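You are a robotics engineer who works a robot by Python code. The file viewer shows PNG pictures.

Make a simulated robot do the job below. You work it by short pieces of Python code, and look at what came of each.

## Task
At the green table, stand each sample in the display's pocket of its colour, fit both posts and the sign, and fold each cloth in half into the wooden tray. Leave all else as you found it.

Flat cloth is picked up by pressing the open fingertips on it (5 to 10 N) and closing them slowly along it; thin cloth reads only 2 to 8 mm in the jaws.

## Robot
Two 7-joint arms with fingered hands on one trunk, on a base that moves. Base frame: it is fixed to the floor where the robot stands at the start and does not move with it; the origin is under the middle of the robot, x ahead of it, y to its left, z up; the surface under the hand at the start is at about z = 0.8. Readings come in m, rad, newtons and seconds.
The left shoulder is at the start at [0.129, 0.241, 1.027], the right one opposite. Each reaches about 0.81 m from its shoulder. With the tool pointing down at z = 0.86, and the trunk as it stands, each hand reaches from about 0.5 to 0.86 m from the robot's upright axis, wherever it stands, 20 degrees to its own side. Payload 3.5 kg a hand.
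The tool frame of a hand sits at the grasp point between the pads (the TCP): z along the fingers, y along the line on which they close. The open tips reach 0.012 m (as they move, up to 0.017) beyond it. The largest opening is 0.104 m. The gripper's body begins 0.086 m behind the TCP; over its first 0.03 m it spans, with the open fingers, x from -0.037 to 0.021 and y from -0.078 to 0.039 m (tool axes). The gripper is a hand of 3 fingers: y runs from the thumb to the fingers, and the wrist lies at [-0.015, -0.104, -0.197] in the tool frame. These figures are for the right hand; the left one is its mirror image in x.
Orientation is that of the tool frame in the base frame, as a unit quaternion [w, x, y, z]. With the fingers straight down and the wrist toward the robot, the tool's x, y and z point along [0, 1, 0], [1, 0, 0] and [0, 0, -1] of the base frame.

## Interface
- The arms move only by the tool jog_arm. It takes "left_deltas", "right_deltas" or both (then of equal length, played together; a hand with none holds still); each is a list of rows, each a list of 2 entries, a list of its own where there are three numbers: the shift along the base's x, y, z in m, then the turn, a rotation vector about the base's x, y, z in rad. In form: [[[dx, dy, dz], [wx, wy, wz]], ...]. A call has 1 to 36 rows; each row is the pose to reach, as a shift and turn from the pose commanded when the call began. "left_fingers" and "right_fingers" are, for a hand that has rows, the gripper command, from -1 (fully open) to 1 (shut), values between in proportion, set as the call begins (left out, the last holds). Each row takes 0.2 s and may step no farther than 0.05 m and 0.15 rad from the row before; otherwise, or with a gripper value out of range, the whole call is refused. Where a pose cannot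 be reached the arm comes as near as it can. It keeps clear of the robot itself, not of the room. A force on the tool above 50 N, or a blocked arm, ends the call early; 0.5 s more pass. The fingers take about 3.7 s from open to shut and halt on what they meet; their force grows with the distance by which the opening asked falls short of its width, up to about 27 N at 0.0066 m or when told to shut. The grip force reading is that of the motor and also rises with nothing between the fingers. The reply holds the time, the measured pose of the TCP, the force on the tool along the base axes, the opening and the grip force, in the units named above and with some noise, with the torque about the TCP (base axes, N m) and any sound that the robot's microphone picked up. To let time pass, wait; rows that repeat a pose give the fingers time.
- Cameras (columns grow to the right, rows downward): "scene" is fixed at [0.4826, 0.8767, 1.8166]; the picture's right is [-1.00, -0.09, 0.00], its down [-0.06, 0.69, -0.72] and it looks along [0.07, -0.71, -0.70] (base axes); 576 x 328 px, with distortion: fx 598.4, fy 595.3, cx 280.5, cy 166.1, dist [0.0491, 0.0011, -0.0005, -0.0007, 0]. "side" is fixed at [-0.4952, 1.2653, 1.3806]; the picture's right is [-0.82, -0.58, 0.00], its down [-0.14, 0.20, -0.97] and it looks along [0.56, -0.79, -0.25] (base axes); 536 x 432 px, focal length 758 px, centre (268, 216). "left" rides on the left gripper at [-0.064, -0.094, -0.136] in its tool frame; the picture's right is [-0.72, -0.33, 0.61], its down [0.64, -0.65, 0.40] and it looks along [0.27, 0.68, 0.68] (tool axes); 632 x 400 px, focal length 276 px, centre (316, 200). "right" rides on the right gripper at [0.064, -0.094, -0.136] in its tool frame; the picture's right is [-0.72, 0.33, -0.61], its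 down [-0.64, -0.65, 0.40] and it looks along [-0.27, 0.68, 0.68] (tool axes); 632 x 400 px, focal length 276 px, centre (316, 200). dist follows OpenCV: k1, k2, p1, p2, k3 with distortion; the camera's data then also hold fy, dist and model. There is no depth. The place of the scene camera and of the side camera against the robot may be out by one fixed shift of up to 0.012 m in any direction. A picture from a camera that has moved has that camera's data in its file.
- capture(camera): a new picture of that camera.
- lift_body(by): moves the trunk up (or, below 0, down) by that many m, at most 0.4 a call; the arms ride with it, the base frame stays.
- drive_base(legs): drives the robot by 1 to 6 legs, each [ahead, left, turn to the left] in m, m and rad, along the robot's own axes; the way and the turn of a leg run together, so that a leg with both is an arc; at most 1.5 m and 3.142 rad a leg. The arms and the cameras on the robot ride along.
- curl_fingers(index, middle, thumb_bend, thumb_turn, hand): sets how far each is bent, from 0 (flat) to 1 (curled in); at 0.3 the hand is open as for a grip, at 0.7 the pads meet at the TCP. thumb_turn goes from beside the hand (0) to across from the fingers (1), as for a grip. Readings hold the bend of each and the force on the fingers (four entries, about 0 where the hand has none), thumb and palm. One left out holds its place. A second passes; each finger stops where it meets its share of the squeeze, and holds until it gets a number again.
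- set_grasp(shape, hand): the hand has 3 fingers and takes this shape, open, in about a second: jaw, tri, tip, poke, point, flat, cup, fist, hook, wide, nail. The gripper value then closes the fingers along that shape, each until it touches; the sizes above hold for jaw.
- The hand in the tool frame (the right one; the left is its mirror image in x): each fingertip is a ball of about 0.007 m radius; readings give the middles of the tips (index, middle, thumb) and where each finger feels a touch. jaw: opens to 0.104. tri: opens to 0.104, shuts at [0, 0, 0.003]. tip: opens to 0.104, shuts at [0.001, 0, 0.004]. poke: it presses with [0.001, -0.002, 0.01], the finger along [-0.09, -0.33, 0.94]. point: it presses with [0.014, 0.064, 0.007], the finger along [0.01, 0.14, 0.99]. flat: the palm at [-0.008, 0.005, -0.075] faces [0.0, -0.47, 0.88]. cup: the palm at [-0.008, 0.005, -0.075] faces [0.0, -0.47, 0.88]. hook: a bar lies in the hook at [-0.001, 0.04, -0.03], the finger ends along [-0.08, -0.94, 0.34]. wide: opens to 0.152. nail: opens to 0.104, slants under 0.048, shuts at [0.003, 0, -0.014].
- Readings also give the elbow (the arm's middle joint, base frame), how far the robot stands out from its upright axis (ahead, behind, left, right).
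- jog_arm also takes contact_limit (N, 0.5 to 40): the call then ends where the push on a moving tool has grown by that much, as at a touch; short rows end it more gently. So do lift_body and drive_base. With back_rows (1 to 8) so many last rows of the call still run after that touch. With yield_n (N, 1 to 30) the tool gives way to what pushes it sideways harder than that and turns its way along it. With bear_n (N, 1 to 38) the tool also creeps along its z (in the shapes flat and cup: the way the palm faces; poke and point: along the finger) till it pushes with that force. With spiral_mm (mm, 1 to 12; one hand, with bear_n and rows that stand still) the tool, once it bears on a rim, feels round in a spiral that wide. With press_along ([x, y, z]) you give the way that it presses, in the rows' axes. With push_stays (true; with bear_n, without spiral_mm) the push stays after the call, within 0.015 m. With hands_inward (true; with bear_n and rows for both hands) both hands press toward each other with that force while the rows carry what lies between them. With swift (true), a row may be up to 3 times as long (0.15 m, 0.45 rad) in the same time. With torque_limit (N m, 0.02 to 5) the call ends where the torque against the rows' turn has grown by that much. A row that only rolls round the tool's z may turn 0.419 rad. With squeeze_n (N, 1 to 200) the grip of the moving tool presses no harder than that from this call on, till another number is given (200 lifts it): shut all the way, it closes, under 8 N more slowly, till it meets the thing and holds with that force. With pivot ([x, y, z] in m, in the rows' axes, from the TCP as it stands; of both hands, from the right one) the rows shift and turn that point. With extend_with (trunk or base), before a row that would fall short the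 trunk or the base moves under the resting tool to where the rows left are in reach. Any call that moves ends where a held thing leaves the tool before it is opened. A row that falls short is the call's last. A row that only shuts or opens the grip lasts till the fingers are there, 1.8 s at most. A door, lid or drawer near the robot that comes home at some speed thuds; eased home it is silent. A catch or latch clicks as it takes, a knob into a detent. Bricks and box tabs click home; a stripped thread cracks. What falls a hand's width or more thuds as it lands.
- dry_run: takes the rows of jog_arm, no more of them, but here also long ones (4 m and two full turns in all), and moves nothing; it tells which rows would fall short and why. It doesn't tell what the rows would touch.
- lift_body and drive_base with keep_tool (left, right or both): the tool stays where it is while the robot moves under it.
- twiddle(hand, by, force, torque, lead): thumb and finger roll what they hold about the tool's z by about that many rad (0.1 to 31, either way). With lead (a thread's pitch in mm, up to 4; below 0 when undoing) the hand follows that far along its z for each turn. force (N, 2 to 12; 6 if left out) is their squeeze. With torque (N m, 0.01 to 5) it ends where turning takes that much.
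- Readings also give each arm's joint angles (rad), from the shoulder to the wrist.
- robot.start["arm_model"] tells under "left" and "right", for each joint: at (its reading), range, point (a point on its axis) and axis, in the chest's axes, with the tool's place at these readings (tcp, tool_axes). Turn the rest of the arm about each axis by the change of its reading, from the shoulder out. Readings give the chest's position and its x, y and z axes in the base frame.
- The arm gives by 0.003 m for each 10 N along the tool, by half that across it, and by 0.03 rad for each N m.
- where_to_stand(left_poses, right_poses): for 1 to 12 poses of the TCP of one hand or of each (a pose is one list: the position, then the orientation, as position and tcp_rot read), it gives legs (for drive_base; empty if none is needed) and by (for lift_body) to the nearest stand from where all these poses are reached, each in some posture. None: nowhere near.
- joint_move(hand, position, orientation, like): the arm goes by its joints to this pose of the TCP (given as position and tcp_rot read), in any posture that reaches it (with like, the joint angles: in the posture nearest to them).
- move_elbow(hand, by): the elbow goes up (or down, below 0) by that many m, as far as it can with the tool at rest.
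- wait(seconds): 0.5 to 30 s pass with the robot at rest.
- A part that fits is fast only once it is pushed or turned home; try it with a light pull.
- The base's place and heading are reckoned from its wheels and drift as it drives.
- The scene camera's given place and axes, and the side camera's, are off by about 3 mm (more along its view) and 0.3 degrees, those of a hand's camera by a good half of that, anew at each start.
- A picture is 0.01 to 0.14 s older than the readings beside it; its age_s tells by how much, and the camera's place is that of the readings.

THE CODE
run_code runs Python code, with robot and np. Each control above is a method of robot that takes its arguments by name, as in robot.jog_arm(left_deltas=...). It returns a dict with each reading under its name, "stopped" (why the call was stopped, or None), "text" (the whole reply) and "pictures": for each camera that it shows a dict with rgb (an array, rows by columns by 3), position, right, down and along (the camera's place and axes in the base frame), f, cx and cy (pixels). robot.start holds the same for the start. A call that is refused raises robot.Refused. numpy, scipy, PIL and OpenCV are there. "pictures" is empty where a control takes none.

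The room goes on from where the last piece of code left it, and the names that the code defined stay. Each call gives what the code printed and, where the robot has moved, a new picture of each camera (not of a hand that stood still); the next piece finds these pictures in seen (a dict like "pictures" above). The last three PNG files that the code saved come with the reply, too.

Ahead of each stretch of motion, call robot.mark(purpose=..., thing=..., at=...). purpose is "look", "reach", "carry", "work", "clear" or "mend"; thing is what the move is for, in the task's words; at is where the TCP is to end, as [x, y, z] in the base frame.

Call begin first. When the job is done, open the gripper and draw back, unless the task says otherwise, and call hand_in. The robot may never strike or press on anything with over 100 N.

Request:
begin()

```text
The code runs in /workdir/runs/start0.
t: 0.0
left_position: [0.4177, 0.2212, 1.041]
left_tcp_rot: [0.001, 0.708, 0.706, 0.001]
left_wrist_force: [0.0, 0.0, 0.0]
left_moment: [0.0, 0.0, 0.0]
left_grip_width: 0.1038
left_grip_force: 0.2
left_shape: jaw
left_bend: [0.3, 0.3, 0.3, 0.97]
left_finger forces: [0.0, 0.1, 0.0, 0.1, 0.0, 0.0]
left_fingertips: [[-0.0057, 0.0579, 0.0029], [0.0113, 0.0589, 0.0042], [0.0003, -0.0594, 0.0026]]
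left_joint angles: [2.581, 1.072, -1.395, 2.339, 1.744, -1.712, 1.281]
left_elbow: [0.255, 0.492, 1.139]
right_position: [0.4377, -0.1704, 1.0637]
right_tcp_rot: [-0.001, 0.707, 0.707, 0.001]
right_wrist_force: [0.0, 0.0, 0.0]
right_moment: [0.0, 0.0, 0.0]
right_grip_width: 0.1035
right_grip_force: 0.1
right_shape: jaw
right_bend: [0.3, 0.3, 0.3, 0.97]
right_finger forces: [0.0, 0.1, 0.0, 0.1, 0.1, 0.0]
right_fingertips: [[0.0065, 0.058, 0.0032], [-0.0112, 0.0591, 0.0042], [0.0007, -0.0586, 0.0022]]
right_joint angles: [2.628, 0.855, -1.449, 2.197, 1.744, -1.691, 1.36]
right_elbow: [0.288, -0.449, 1.178]
trunk travel left (down, up): [-0.127, 0.627]
robot x, y, heading: [0.0009, 0.0003, -0.0]
stands out: [0.51, 0.24, 0.56, 0.51]
chest position: [0.1101, -0.0, 1.0329]
chest axes: [[0.9521, 0.0, -0.3058], [0.0, 1.0, 0.0], [0.3058, 0.0, 0.9521]]
at 0 s; pictures: scene, right, left, side
```

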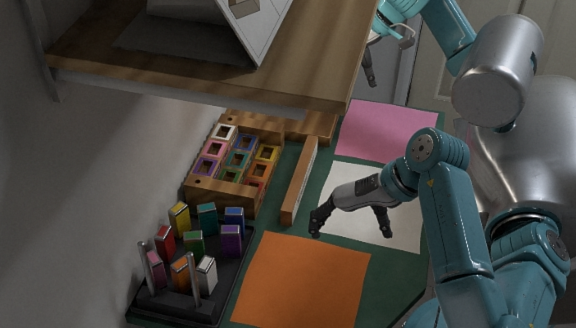

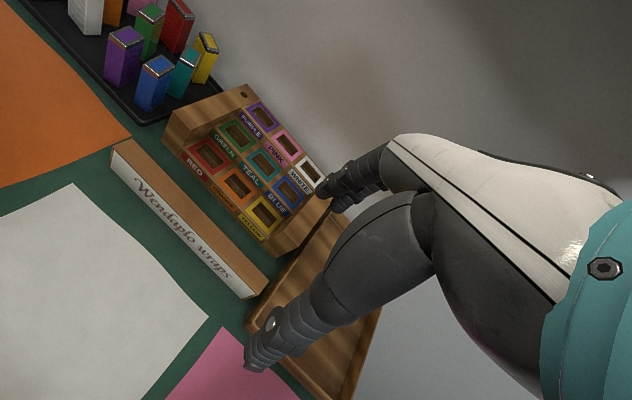

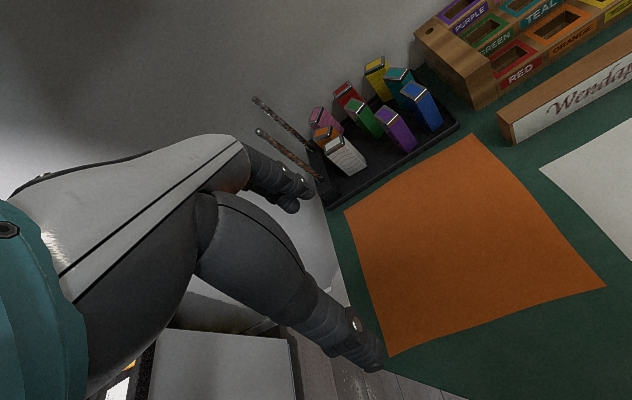

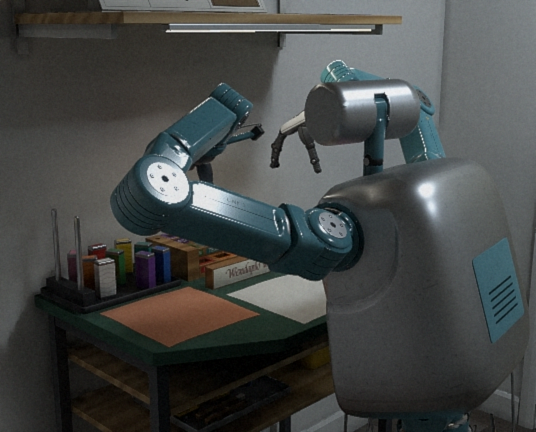

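```python
import numpy as np, cv2, os, json
from PIL import Image
print(os.getcwd(), os.listdir('.'))
S=robot.start
print(S.keys())
for k,p in S['pictures'].items():
    print(k,{kk:(v if kk!='rgb' else v.shape) for kk,v in p.items()})
print(S['arm_model'])
def up(p,name,box=None,s=3,gamma=1.0):
    im=p['rgb'] if isinstance(p,dict) else p
    if box: im=im[box[1]:box[3],box[0]:box[2]]
    im=cv2.resize(im,None,fx=s,fy=s,interpolation=cv2.INTER_CUBIC)
    if gamma!=1.0: im=(255*(im/255.)**gamma).astype(np.uint8)
    Image.fromarray(im).save(name)
up(S['pictures']['scene'],'a.png',(100,70,460,328),4,0.7)
up(S['pictures']['right'],'b.png',(0,0,420,400),3,0.7)
up(S['pictures']['left'],'c.png',(230,0,632,400),3,0.7)
```

```text
/workdir/runs/start0 ['now.json', '.link', '.new', '.mark', '.shown', 'printed.txt', 'pics']
dict_keys(['stopped', 'text', 't', 'left_position', 'left_tcp_rot', 'left_wrist_force', 'left_moment', 'left_grip_width', 'left_grip_force', 'left_shape', 'left_bend', 'left_finger forces', 'left_fingertips', 'left_joint angles', 'left_elbow', 'right_position', 'right_tcp_rot', 'right_wrist_force', 'right_moment', 'right_grip_width', 'right_grip_force', 'right_shape', 'right_bend', 'right_finger forces', 'right_fingertips', 'right_joint angles', 'right_elbow', 'trunk travel left (down, up)', 'robot x, y, heading', 'stands out', 'chest position', 'chest axes', 'pictures', 'arm_model'])
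scene {'position': array([0.4826, 0.8767, 1.8166]), 'right': array([-0.9959, -0.0909,  0.    ]), 'down': array([-0.0633,  0.6939, -0.7173]), 'along': array([ 0.0652, -0.7143, -0.6968]), 'f': 598.4, 'cx': 280.5, 'cy': 166.1, 'fy': 595.3, 'dist': array([ 0.0491,  0.0011, -0.0005, -0.0007,  0.    ]), 'model': 'radial', 'age_s': 0.09, 'rgb': (328, 576, 3)}
right {'position': array([ 0.3435, -0.1059,  1.1998]), 'right': array([ 0.3254, -0.7224,  0.6101]), 'down': array([-0.6548, -0.6376, -0.4058]), 'along': array([ 0.6822, -0.2674, -0.6806]), 'f': 275.7, 'cx': 316.0, 'cy': 200.0, 'age_s': 0.078, 'rgb': (400, 632, 3)}
left {'position': array([0.3233, 0.1578, 1.1767]), 'right': array([-0.3284, -0.7172, -0.6146]), 'down': array([-0.6511,  0.6433, -0.4027]), 'along': array([ 0.6841,  0.268 , -0.6783]), 'f': 275.7, 'cx': 316.0, 'cy': 200.0, 'age_s': 0.109, 'rgb': (400, 632, 3)}
side {'position': array([-0.4952,  1.2653,  1.3806]), 'right': array([-0.8162, -0.5778,  0.    ]), 'down': array([-0.1433,  0.2024, -0.9688]), 'along': array([ 0.5597, -0.7907, -0.248 ]), 'f': 758.1, 'cx': 268.0, 'cy': 216.0, 'age_s': 0.083, 'rgb': (432, 536, 3)}
{'left': {'at': [2.58064, 1.07181, -1.39539, 2.33892, 1.74393, -1.7113, 1.28037], 'range': [[-1.15192, 2.96706], [-0.40143, 2.56563], [-2.56563, 2.56563], [0.03491, 2.51327], [-2.86234, 2.86234], [-2.00713, 2.00713], [-3.00197, 3.00197]], 'point': [[0.02, 0.1735, 0.0], [0.02, 0.2405, 0.0], [0.043, 0.32, 0.0367], [0.1058, 0.4918, 0.1459], [0.1215, 0.416, 0.1985], [0.1305, 0.2363, 0.2575], [0.1755, 0.2363, 0.2259]], 'axis': [[0.0, -1.0, 0.0], [-0.8467, 0.0, 0.532], [-0.2546, -0.878, -0.4052], [0.9153, -0.0835, -0.3941], [-0.0476, 0.949, -0.3117], [-0.5518, -0.2851, -0.7837], [-0.8178, 0.0005, 0.5756]], 'slides': [False, False, False, False, False, False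, False], 'tcp': [0.2904, 0.2212, 0.1018], 'tool_axes': [[0.0011, 1.0, 0.0008], [0.9518, -0.0013, 0.3067], [0.3067, 0.0004, -0.9518]]}, 'right': {'at': [2.62847, 0.85504, -1.4481, 2.19824, 1.74271, -1.69053, 1.35979], 'range': [[-1.15192, 2.96706], [-0.40143, 2.56563], [-2.56563, 2.56563], [0.03491, 2.51327], [-2.86234, 2.86234], [-2.00713, 2.00713], [-3.00197, 3.00197]], 'point': [[0.02, -0.1735, 0.0], [0.02, -0.2405, 0.0], [0.0491, -0.3088, 0.0517], [0.1247, -0.4494, 0.1929], [0.1385, -0.3695, 0.2397], [0.1427, -0.1858, 0.2854], [0.1877, -0.1858, 0.2537]], 'axis': [[0.0, -1.0, 0.0], [0.8712, 0.0, -0.4909], [0.3221, -0.7546, 0.5717], [-0.91, -0.0803, 0.4068], [0.0222, 0.9702, 0.2412], [0.5636, -0.2114, 0.7985], [0.8172, 0.0014, -0.5764]], 'slides': [False, False, False, False, False, False, False], 'tcp': [0.3025, -0.1704, 0.1295], 'tool_axes': [[0.0, 1.0, 0.0026], [0.9521, -0.0008, 0.3057], [0.3057, 0.0024, -0.9521]]}}
at 0 s; pictures: a.png, b.png, c.png
```

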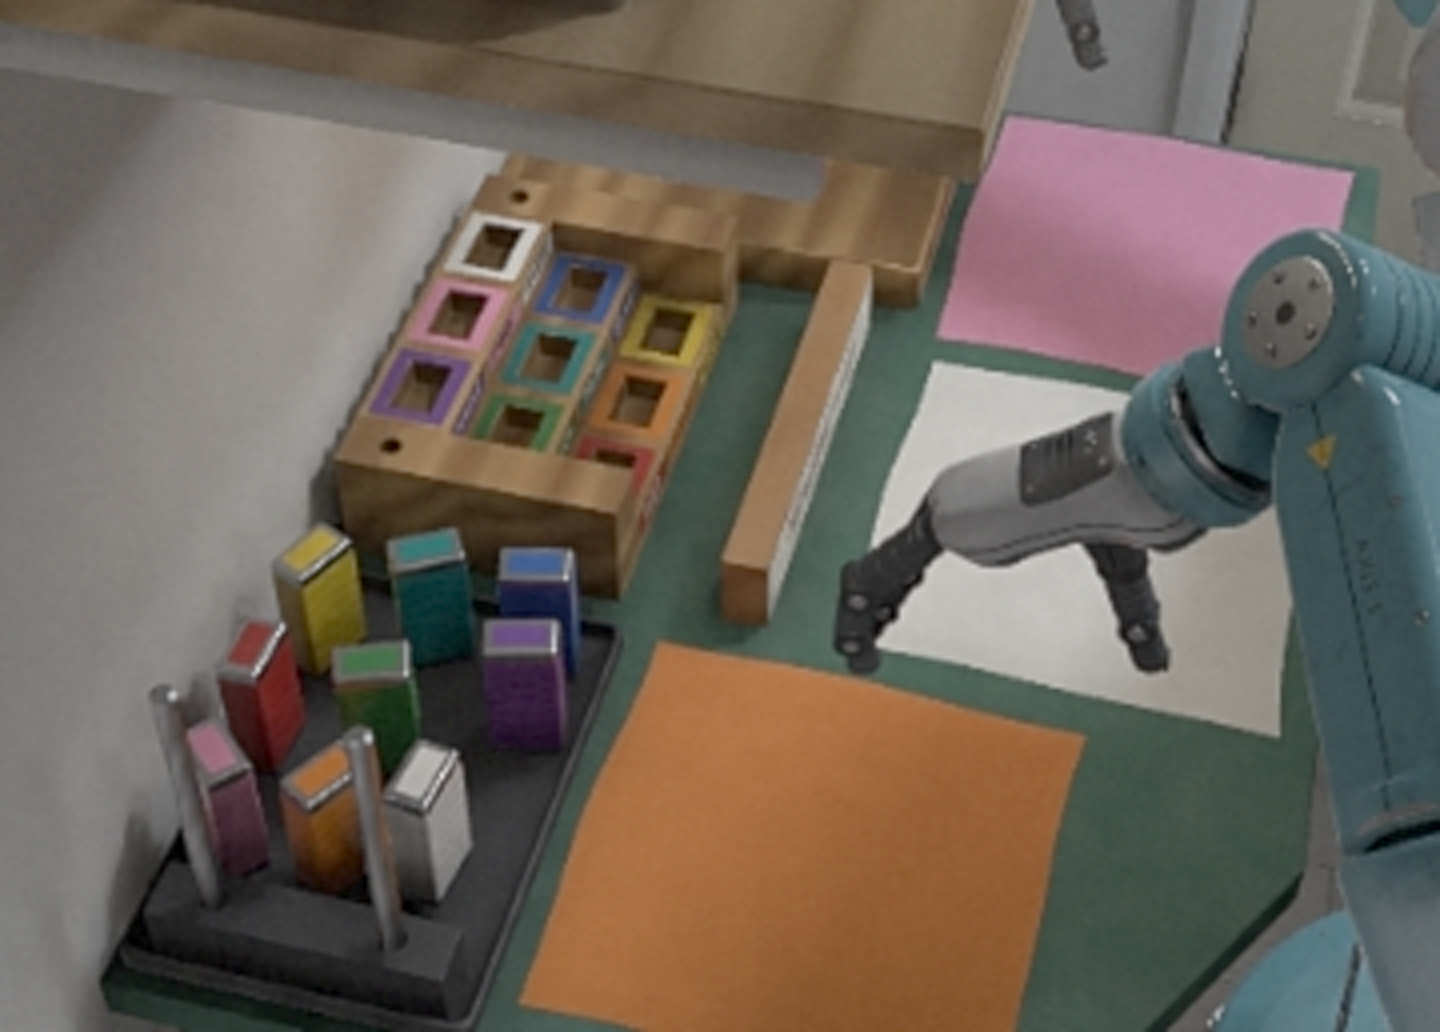

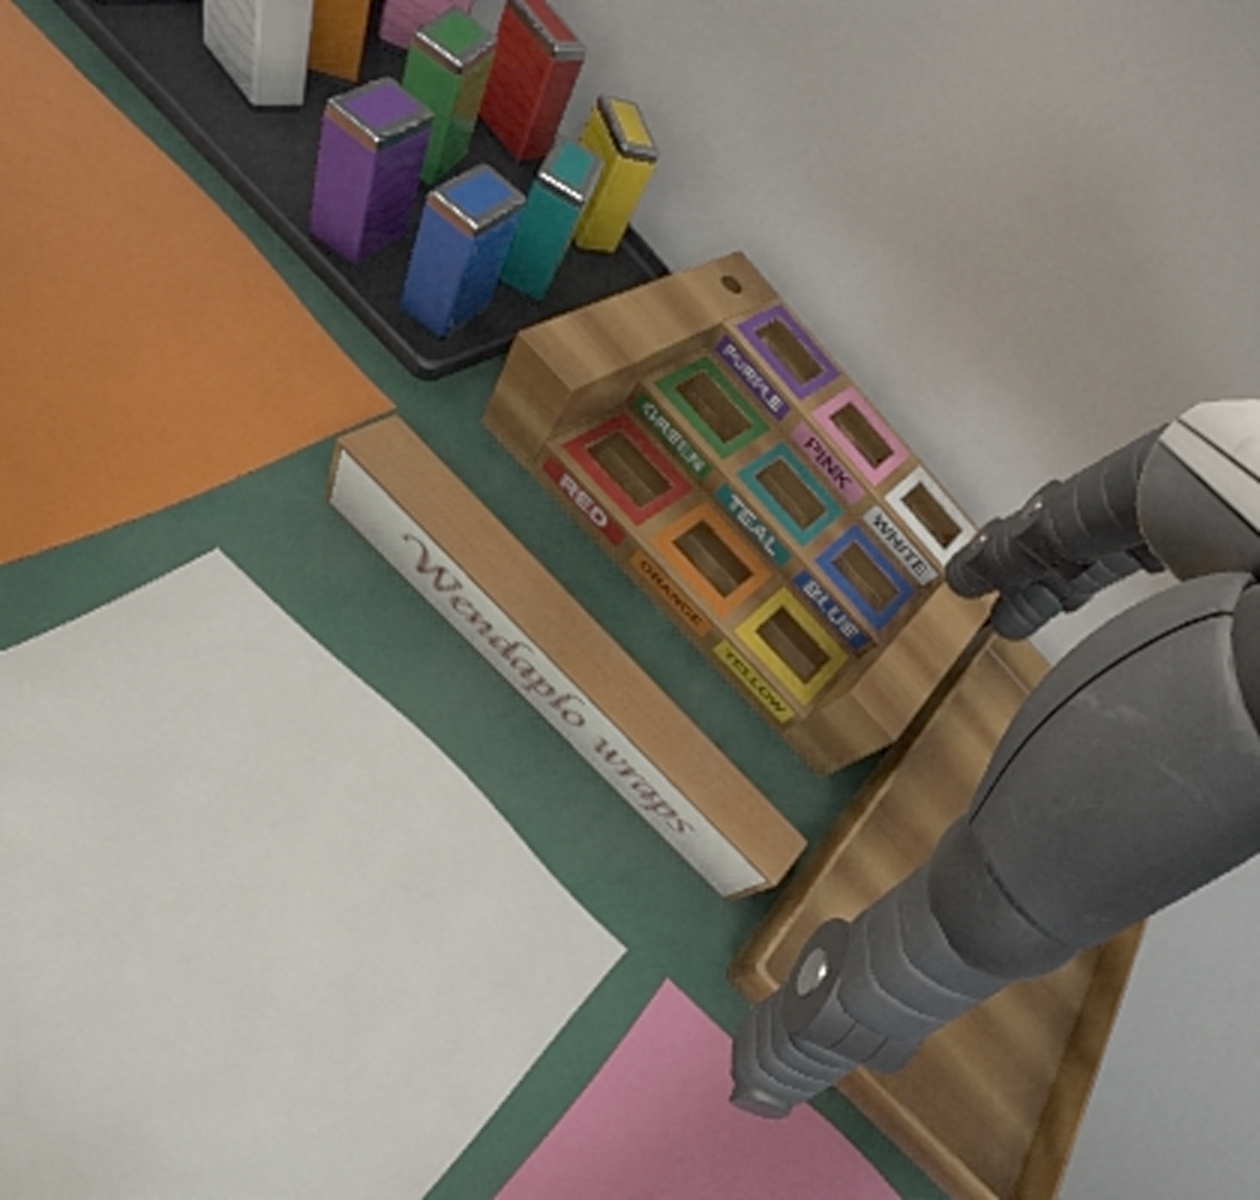

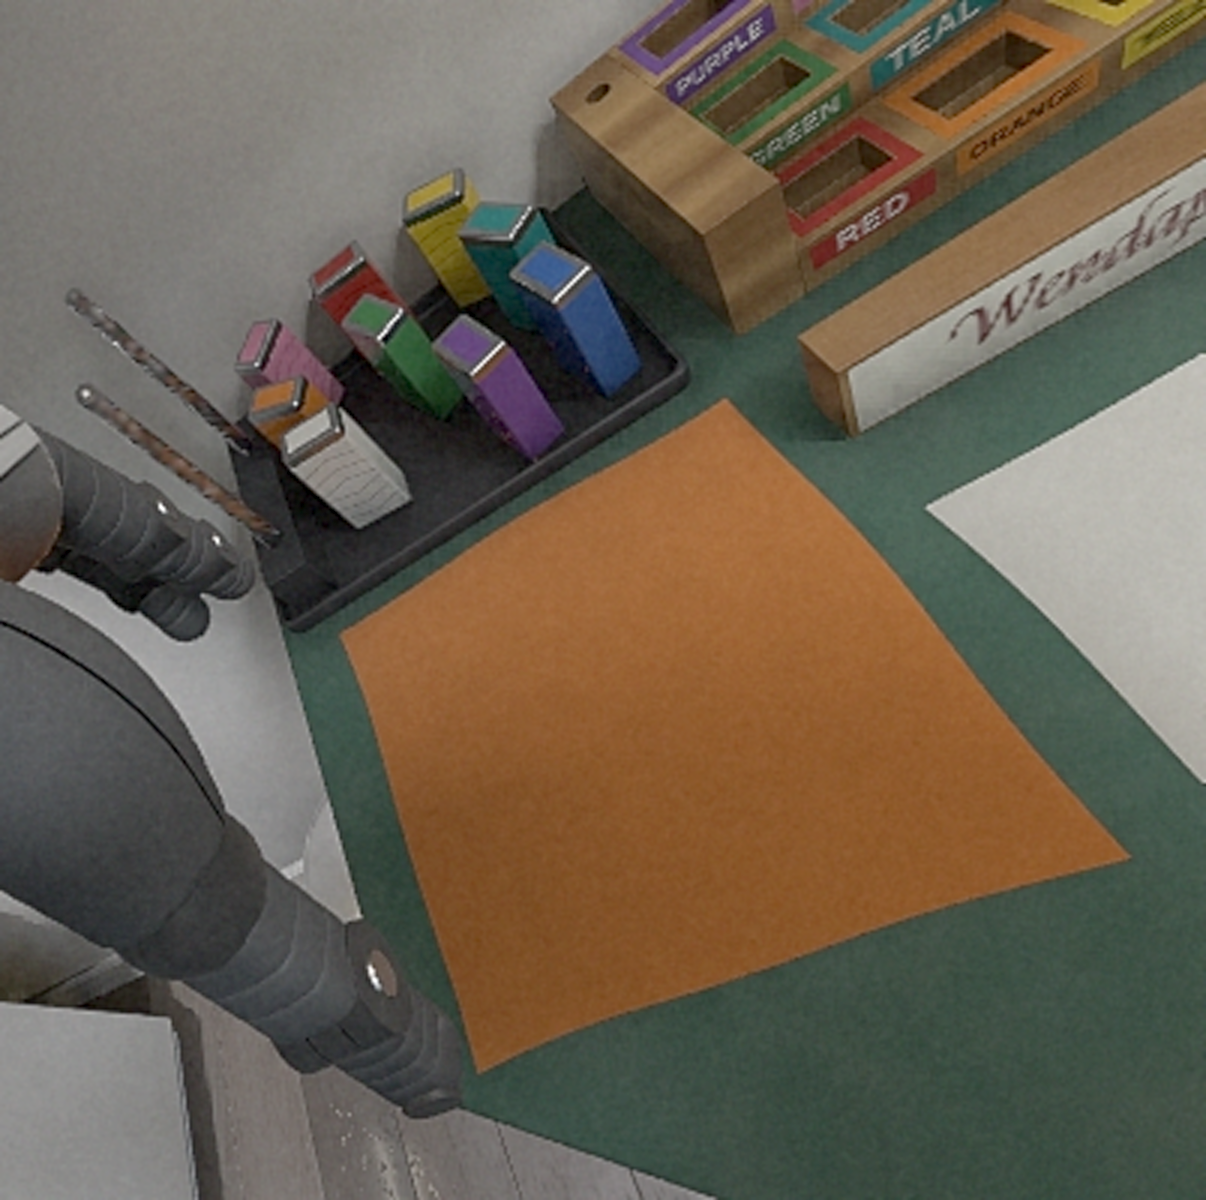

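```python
lib = r'''
import numpy as np, cv2, pickle
from PIL import Image, ImageDraw
from scipy.spatial.transform import Rotation as Rot
from scipy.optimize import least_squares
np.set_printoptions(precision=4,suppress=True,linewidth=160)
def cam_R(p): return np.array([p['right'],p['down'],p['along']],float)
def proj(p,X):
    X=np.atleast_2d(np.array(X,float)); c=(X-np.array(p['position']))@cam_R(p).T
    x=c[:,0]/c[:,2]; y=c[:,1]/c[:,2]
    if 'dist' in p and p['dist'] is not None:
        k1,k2,p1,p2,k3=p['dist']; r2=x*x+y*y; d=1+k1*r2+k2*r2**2+k3*r2**3
        x,y=x*d+2*p1*x*y+p2*(r2+2*x*x), y*d+p1*(r2+2*y*y)+2*p2*x*y
    return np.stack([p['f']*x+p['cx'],p.get('fy',p['f'])*y+p['cy']],1)
def ray(p,uv):
    x=(uv[0]-p['cx'])/p['f']; y=(uv[1]-p['cy'])/p.get('fy',p['f'])
    if 'dist' in p and p['dist'] is not None:
        k1,k2,p1,p2,k3=p['dist']; x0,y0=x,y
        for i in range(10):
            r2=x*x+y*y; d=1+k1*r2+k2*r2**2+k3*r2**3
            x,y=(x0-2*p1*x*y-p2*(r2+2*x*x))/d,(y0-p1*(r2+2*y*y)-2*p2*x*y)/d
    v=np.array([x,y,1.])@cam_R(p); return np.array(p['position'],float), v/np.linalg.norm(v)
def onz(p,uv,z):
    o,v=ray(p,uv); return o+v*(z-o[2])/v[2]
def tri(*obs):
    A=np.zeros((3,3)); b=np.zeros(3)
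    for p,uv in obs:
        o,v=ray(p,uv); M=np.eye(3)-np.outer(v,v); A+=M; b+=M@o
    X=np.linalg.solve(A,b)
    return X,[np.round(proj(p,X)[0]-np.array(uv),1).tolist() for p,uv in obs]
def view(p,name,box=None,s=3,gamma=0.7,pts=None,lines=None,grid=True,gain=1.0):
    im=p['rgb'].astype(np.float32)
    H,W=im.shape[:2]
    if box is None: box=(0,0,W,H)
    box=[int(max(0,box[0])),int(max(0,box[1])),int(min(W,box[2])),int(min(H,box[3]))]
    im=im[box[1]:box[3],box[0]:box[2]]
    im=cv2.resize(im,None,fx=s,fy=s,interpolation=cv2.INTER_CUBIC)
    im=(255*(np.clip(im*gain,0,255)/255.)**gamma).astype(np.uint8).copy()
    T=lambda uv:((uv[0]-box[0]+0.5)*s-0.5,(uv[1]-box[1]+0.5)*s-0.5)
    I=lambda uv:tuple(int(round(16*c)) for c in T(uv))
    if grid:
        st=10 if s>=5 else (20 if s>=3 else 50)
        for u in range(-(-box[0]//st)*st,box[2],st):
            x=int(round(T((u,0))[0])); cv2.line(im,(x,0),(x,8),(255,255,0),1); cv2.putText(im,str(u),(x-12,20),0,0.38,(255,255,0),1,cv2.LINE_AA)
        for v in range(-(-box[1]//st)*st,box[3],st):
            y=int(round(T((0,v))[1])); cv2.line(im,(0,y),(8,y),(255,255,0),1); cv2.putText(im,str(v),(10,y+4),0,0.38,(255,255,0),1,cv2.LINE_AA)
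    if lines is not None:
        for L in lines:
            uv=proj(p,L)
            for a,b in zip(uv[:-1],uv[1:]):
                if np.abs(a).max()<5000 and np.abs(b).max()<5000: cv2.line(im,I(a),I(b),(0,255,0),1,cv2.LINE_AA,4)
    if pts is not None:
        for uv in proj(p,pts):
            if np.abs(uv).max()<5000: cv2.circle(im,I(uv),40,(255,0,0),-1,cv2.LINE_AA,4)
    if name: Image.fromarray(im).save(name)
    return im
def q2R(q): return Rot.from_quat([q[1],q[2],q[3],q[0]]).as_matrix()
def R2q(R):
    q=Rot.from_matrix(R).as_quat(); return [float(q[3]),float(q[0]),float(q[1]),float(q[2])]
'''
open('lib.py','w').write(lib); exec(lib)
def cap(cam,n=8):
    ims=[]
    for i in range(n):
        r=robot.capture(camera=cam); p=r['pictures'][cam]; ims.append(p['rgb'].astype(np.float32))
    p=dict(p); p['rgb']=np.mean(ims,0); return p
r=robot.capture(camera='scene'); print(r.keys()); print(r['text'])
P0={c:cap(c,12) for c in ['scene','side','left','right']}
pickle.dump(P0,open('P0.pkl','wb'))
view(P0['scene'],'a.png',(120,190,270,328),8,0.6)
view(P0['side'],'b.png',(20,195,290,375),5,0.6)
view(P0['left'],'c.png',(240,40,470,220),6,0.6)
```

```text
dict_keys(['stopped', 'text', 'taken', 'pictures'])
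taken
at 0 s; pictures: a.png, b.png, c.png
```

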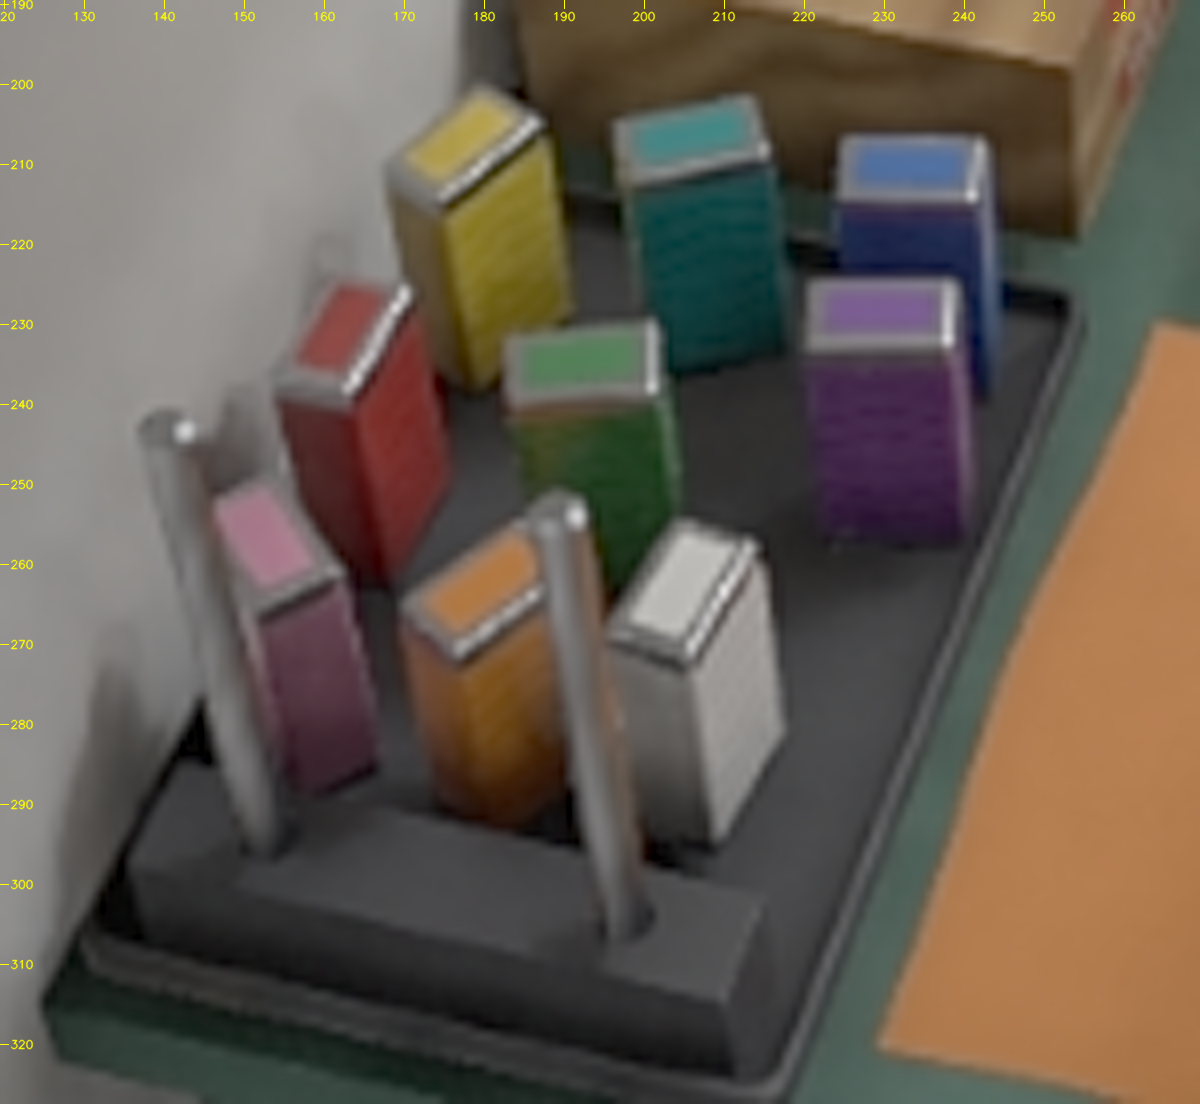

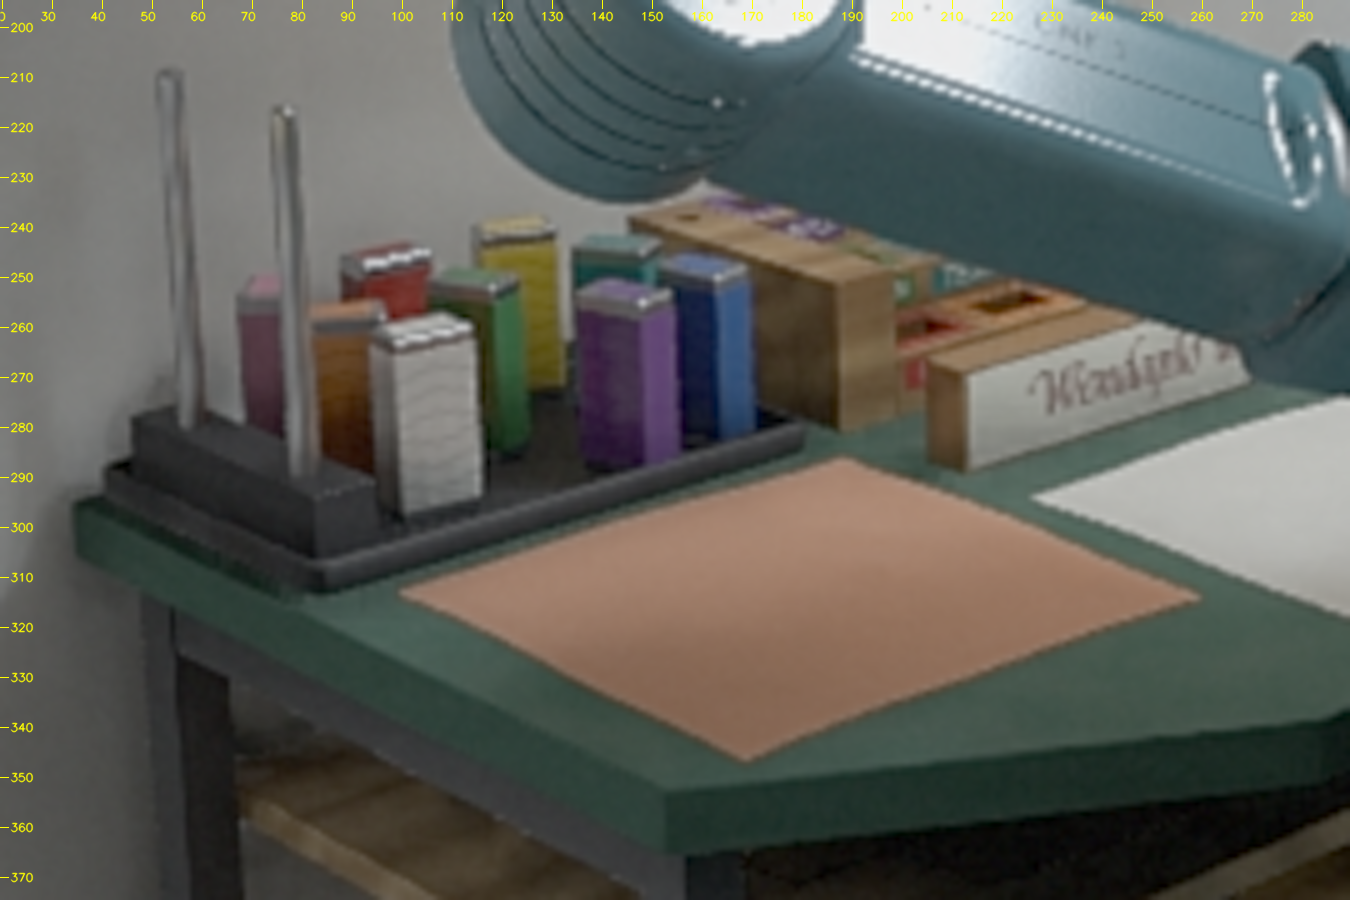

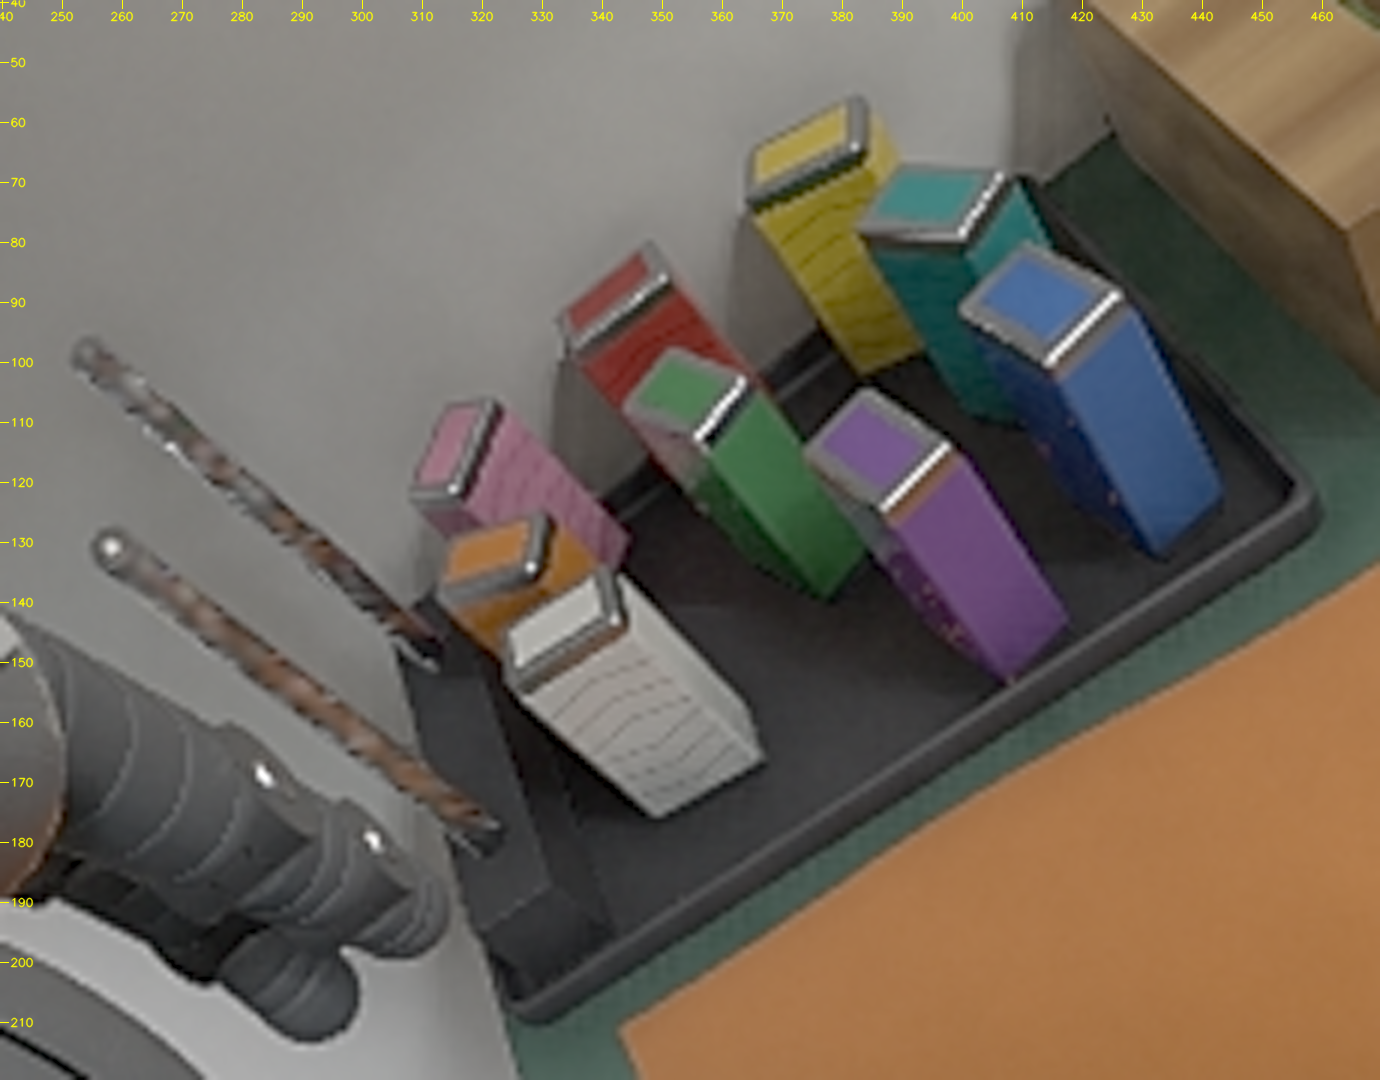

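```python
view(P0['scene'],'a.png',(175,95,345,235),8,0.6)
view(P0['right'],'b.png',(150,70,345,270),6,0.6)
view(P0['right'],'c.png',(50,0,240,170),7,0.6)
```

```text
at 0 s; pictures: a.png, b.png, c.png
```

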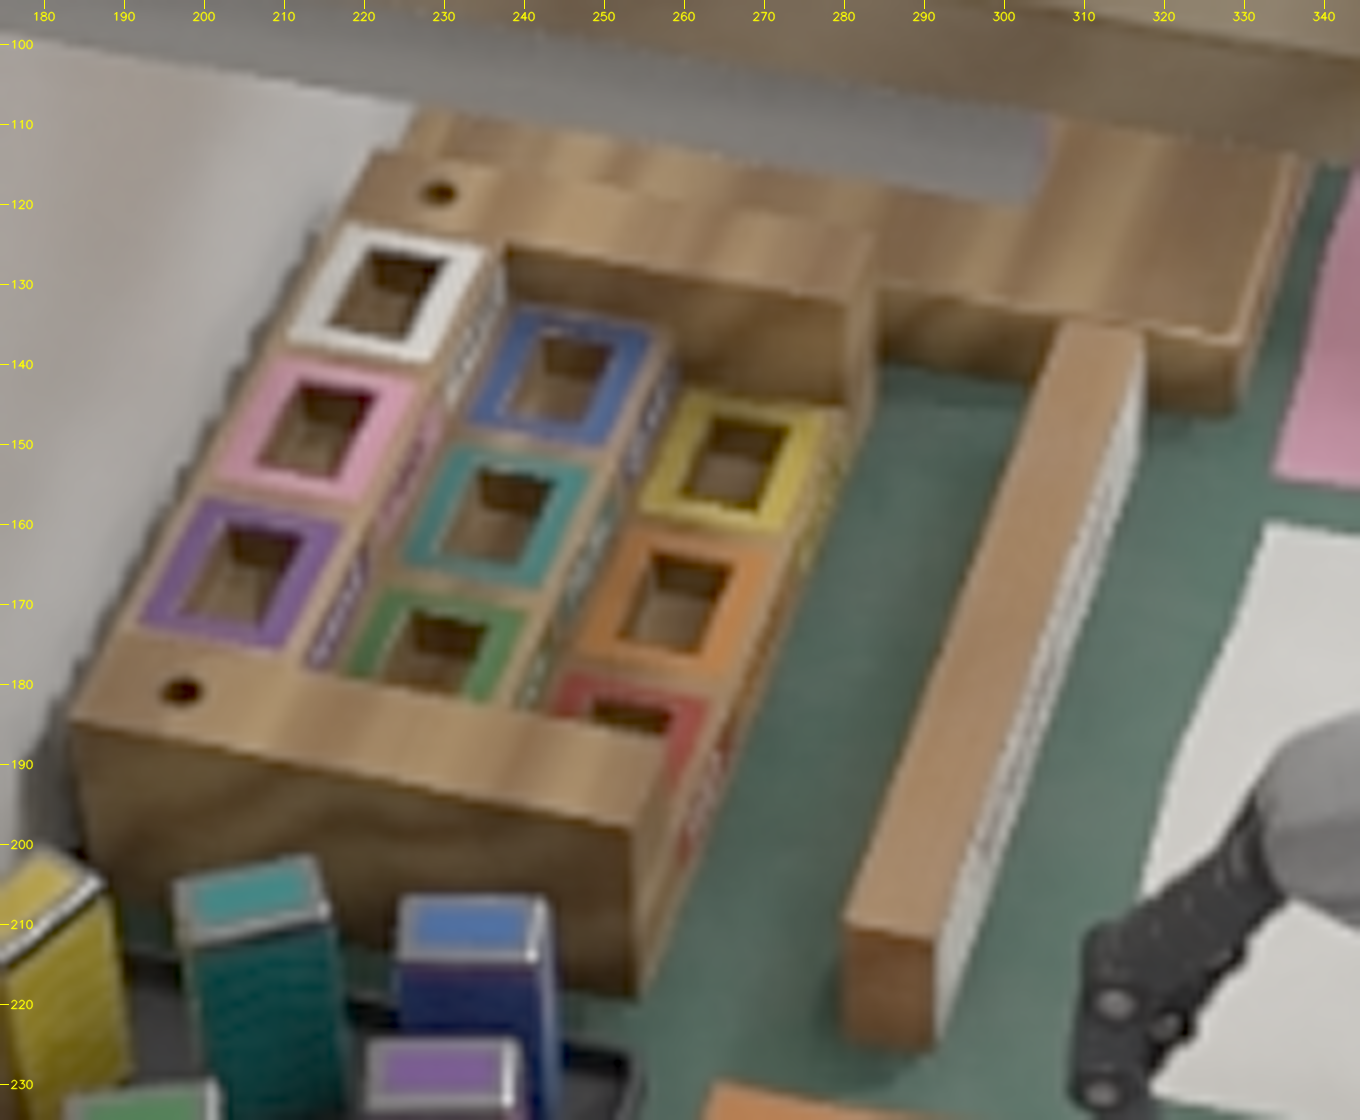

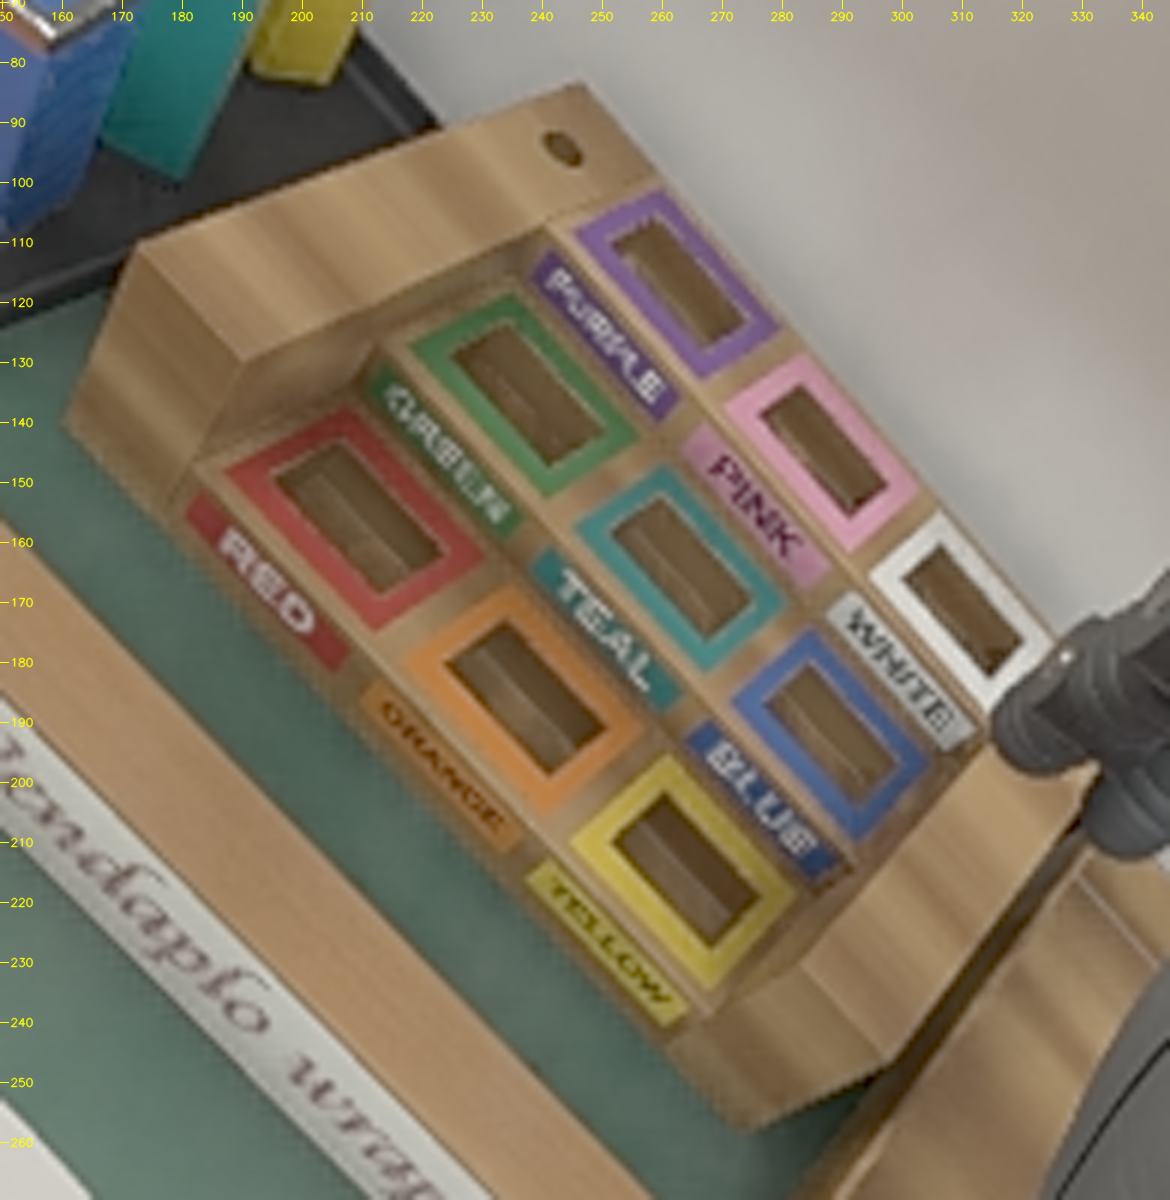

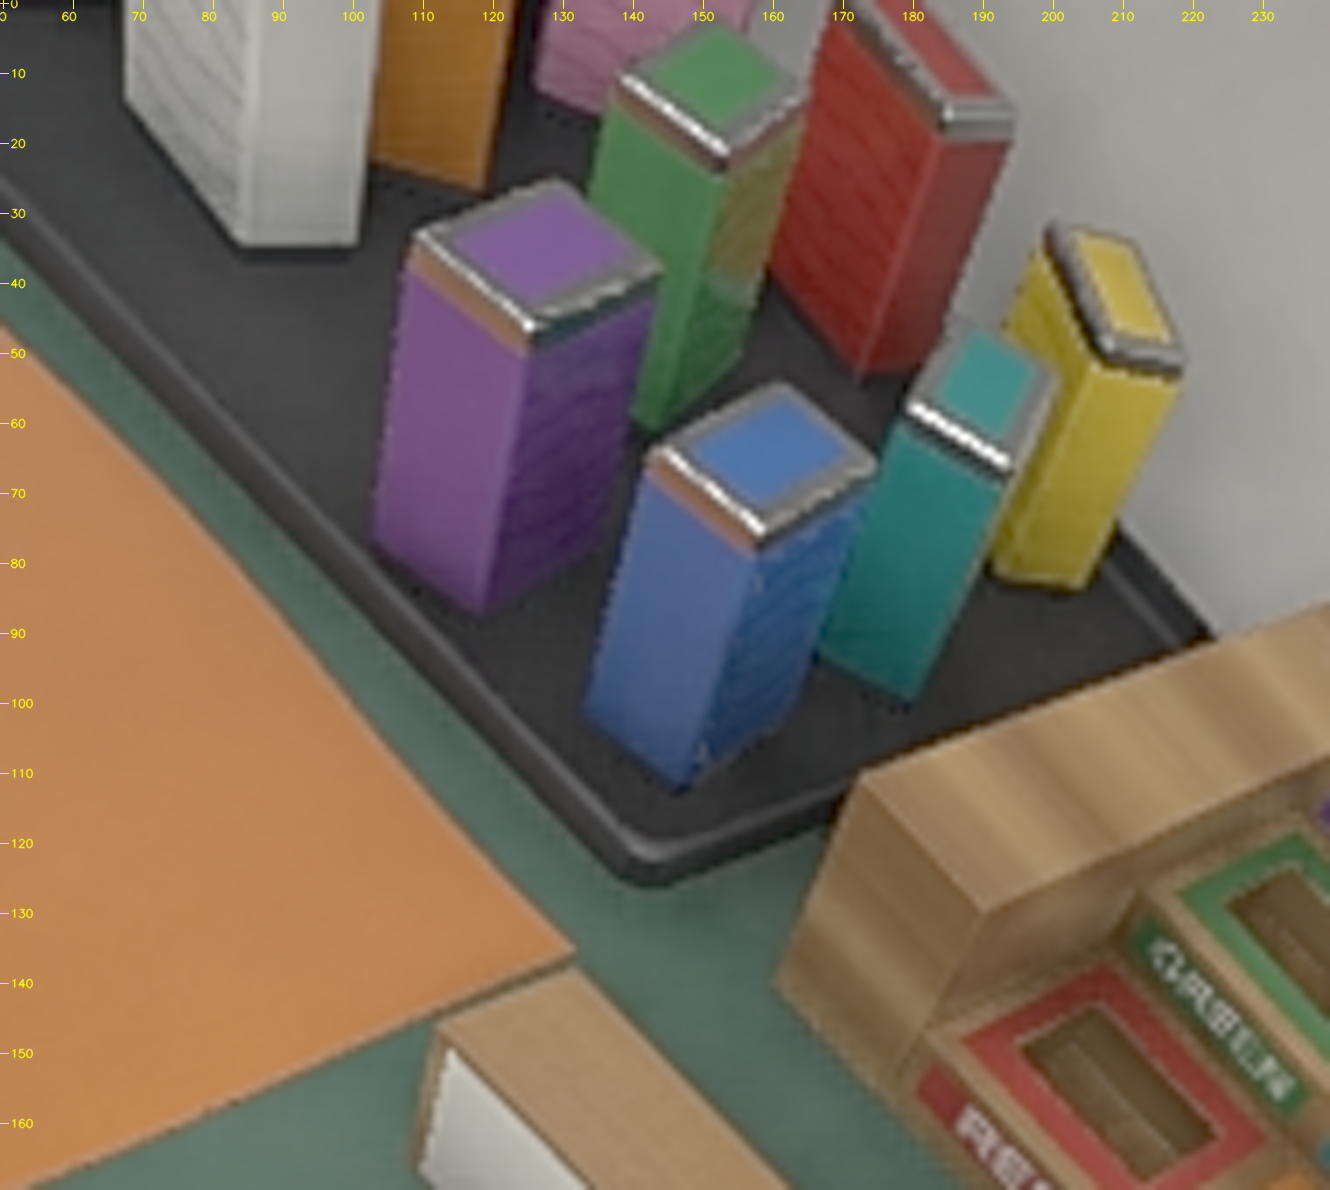

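```python
view(P0['left'],'d.png',(400,0,632,185),6,0.6)
view(P0['scene'],'e.png',None,2.5,0.6)
view(P0['side'],'f.png',None,2.5,0.6)
```

```text
at 0 s; pictures: d.png, e.png, f.png
```

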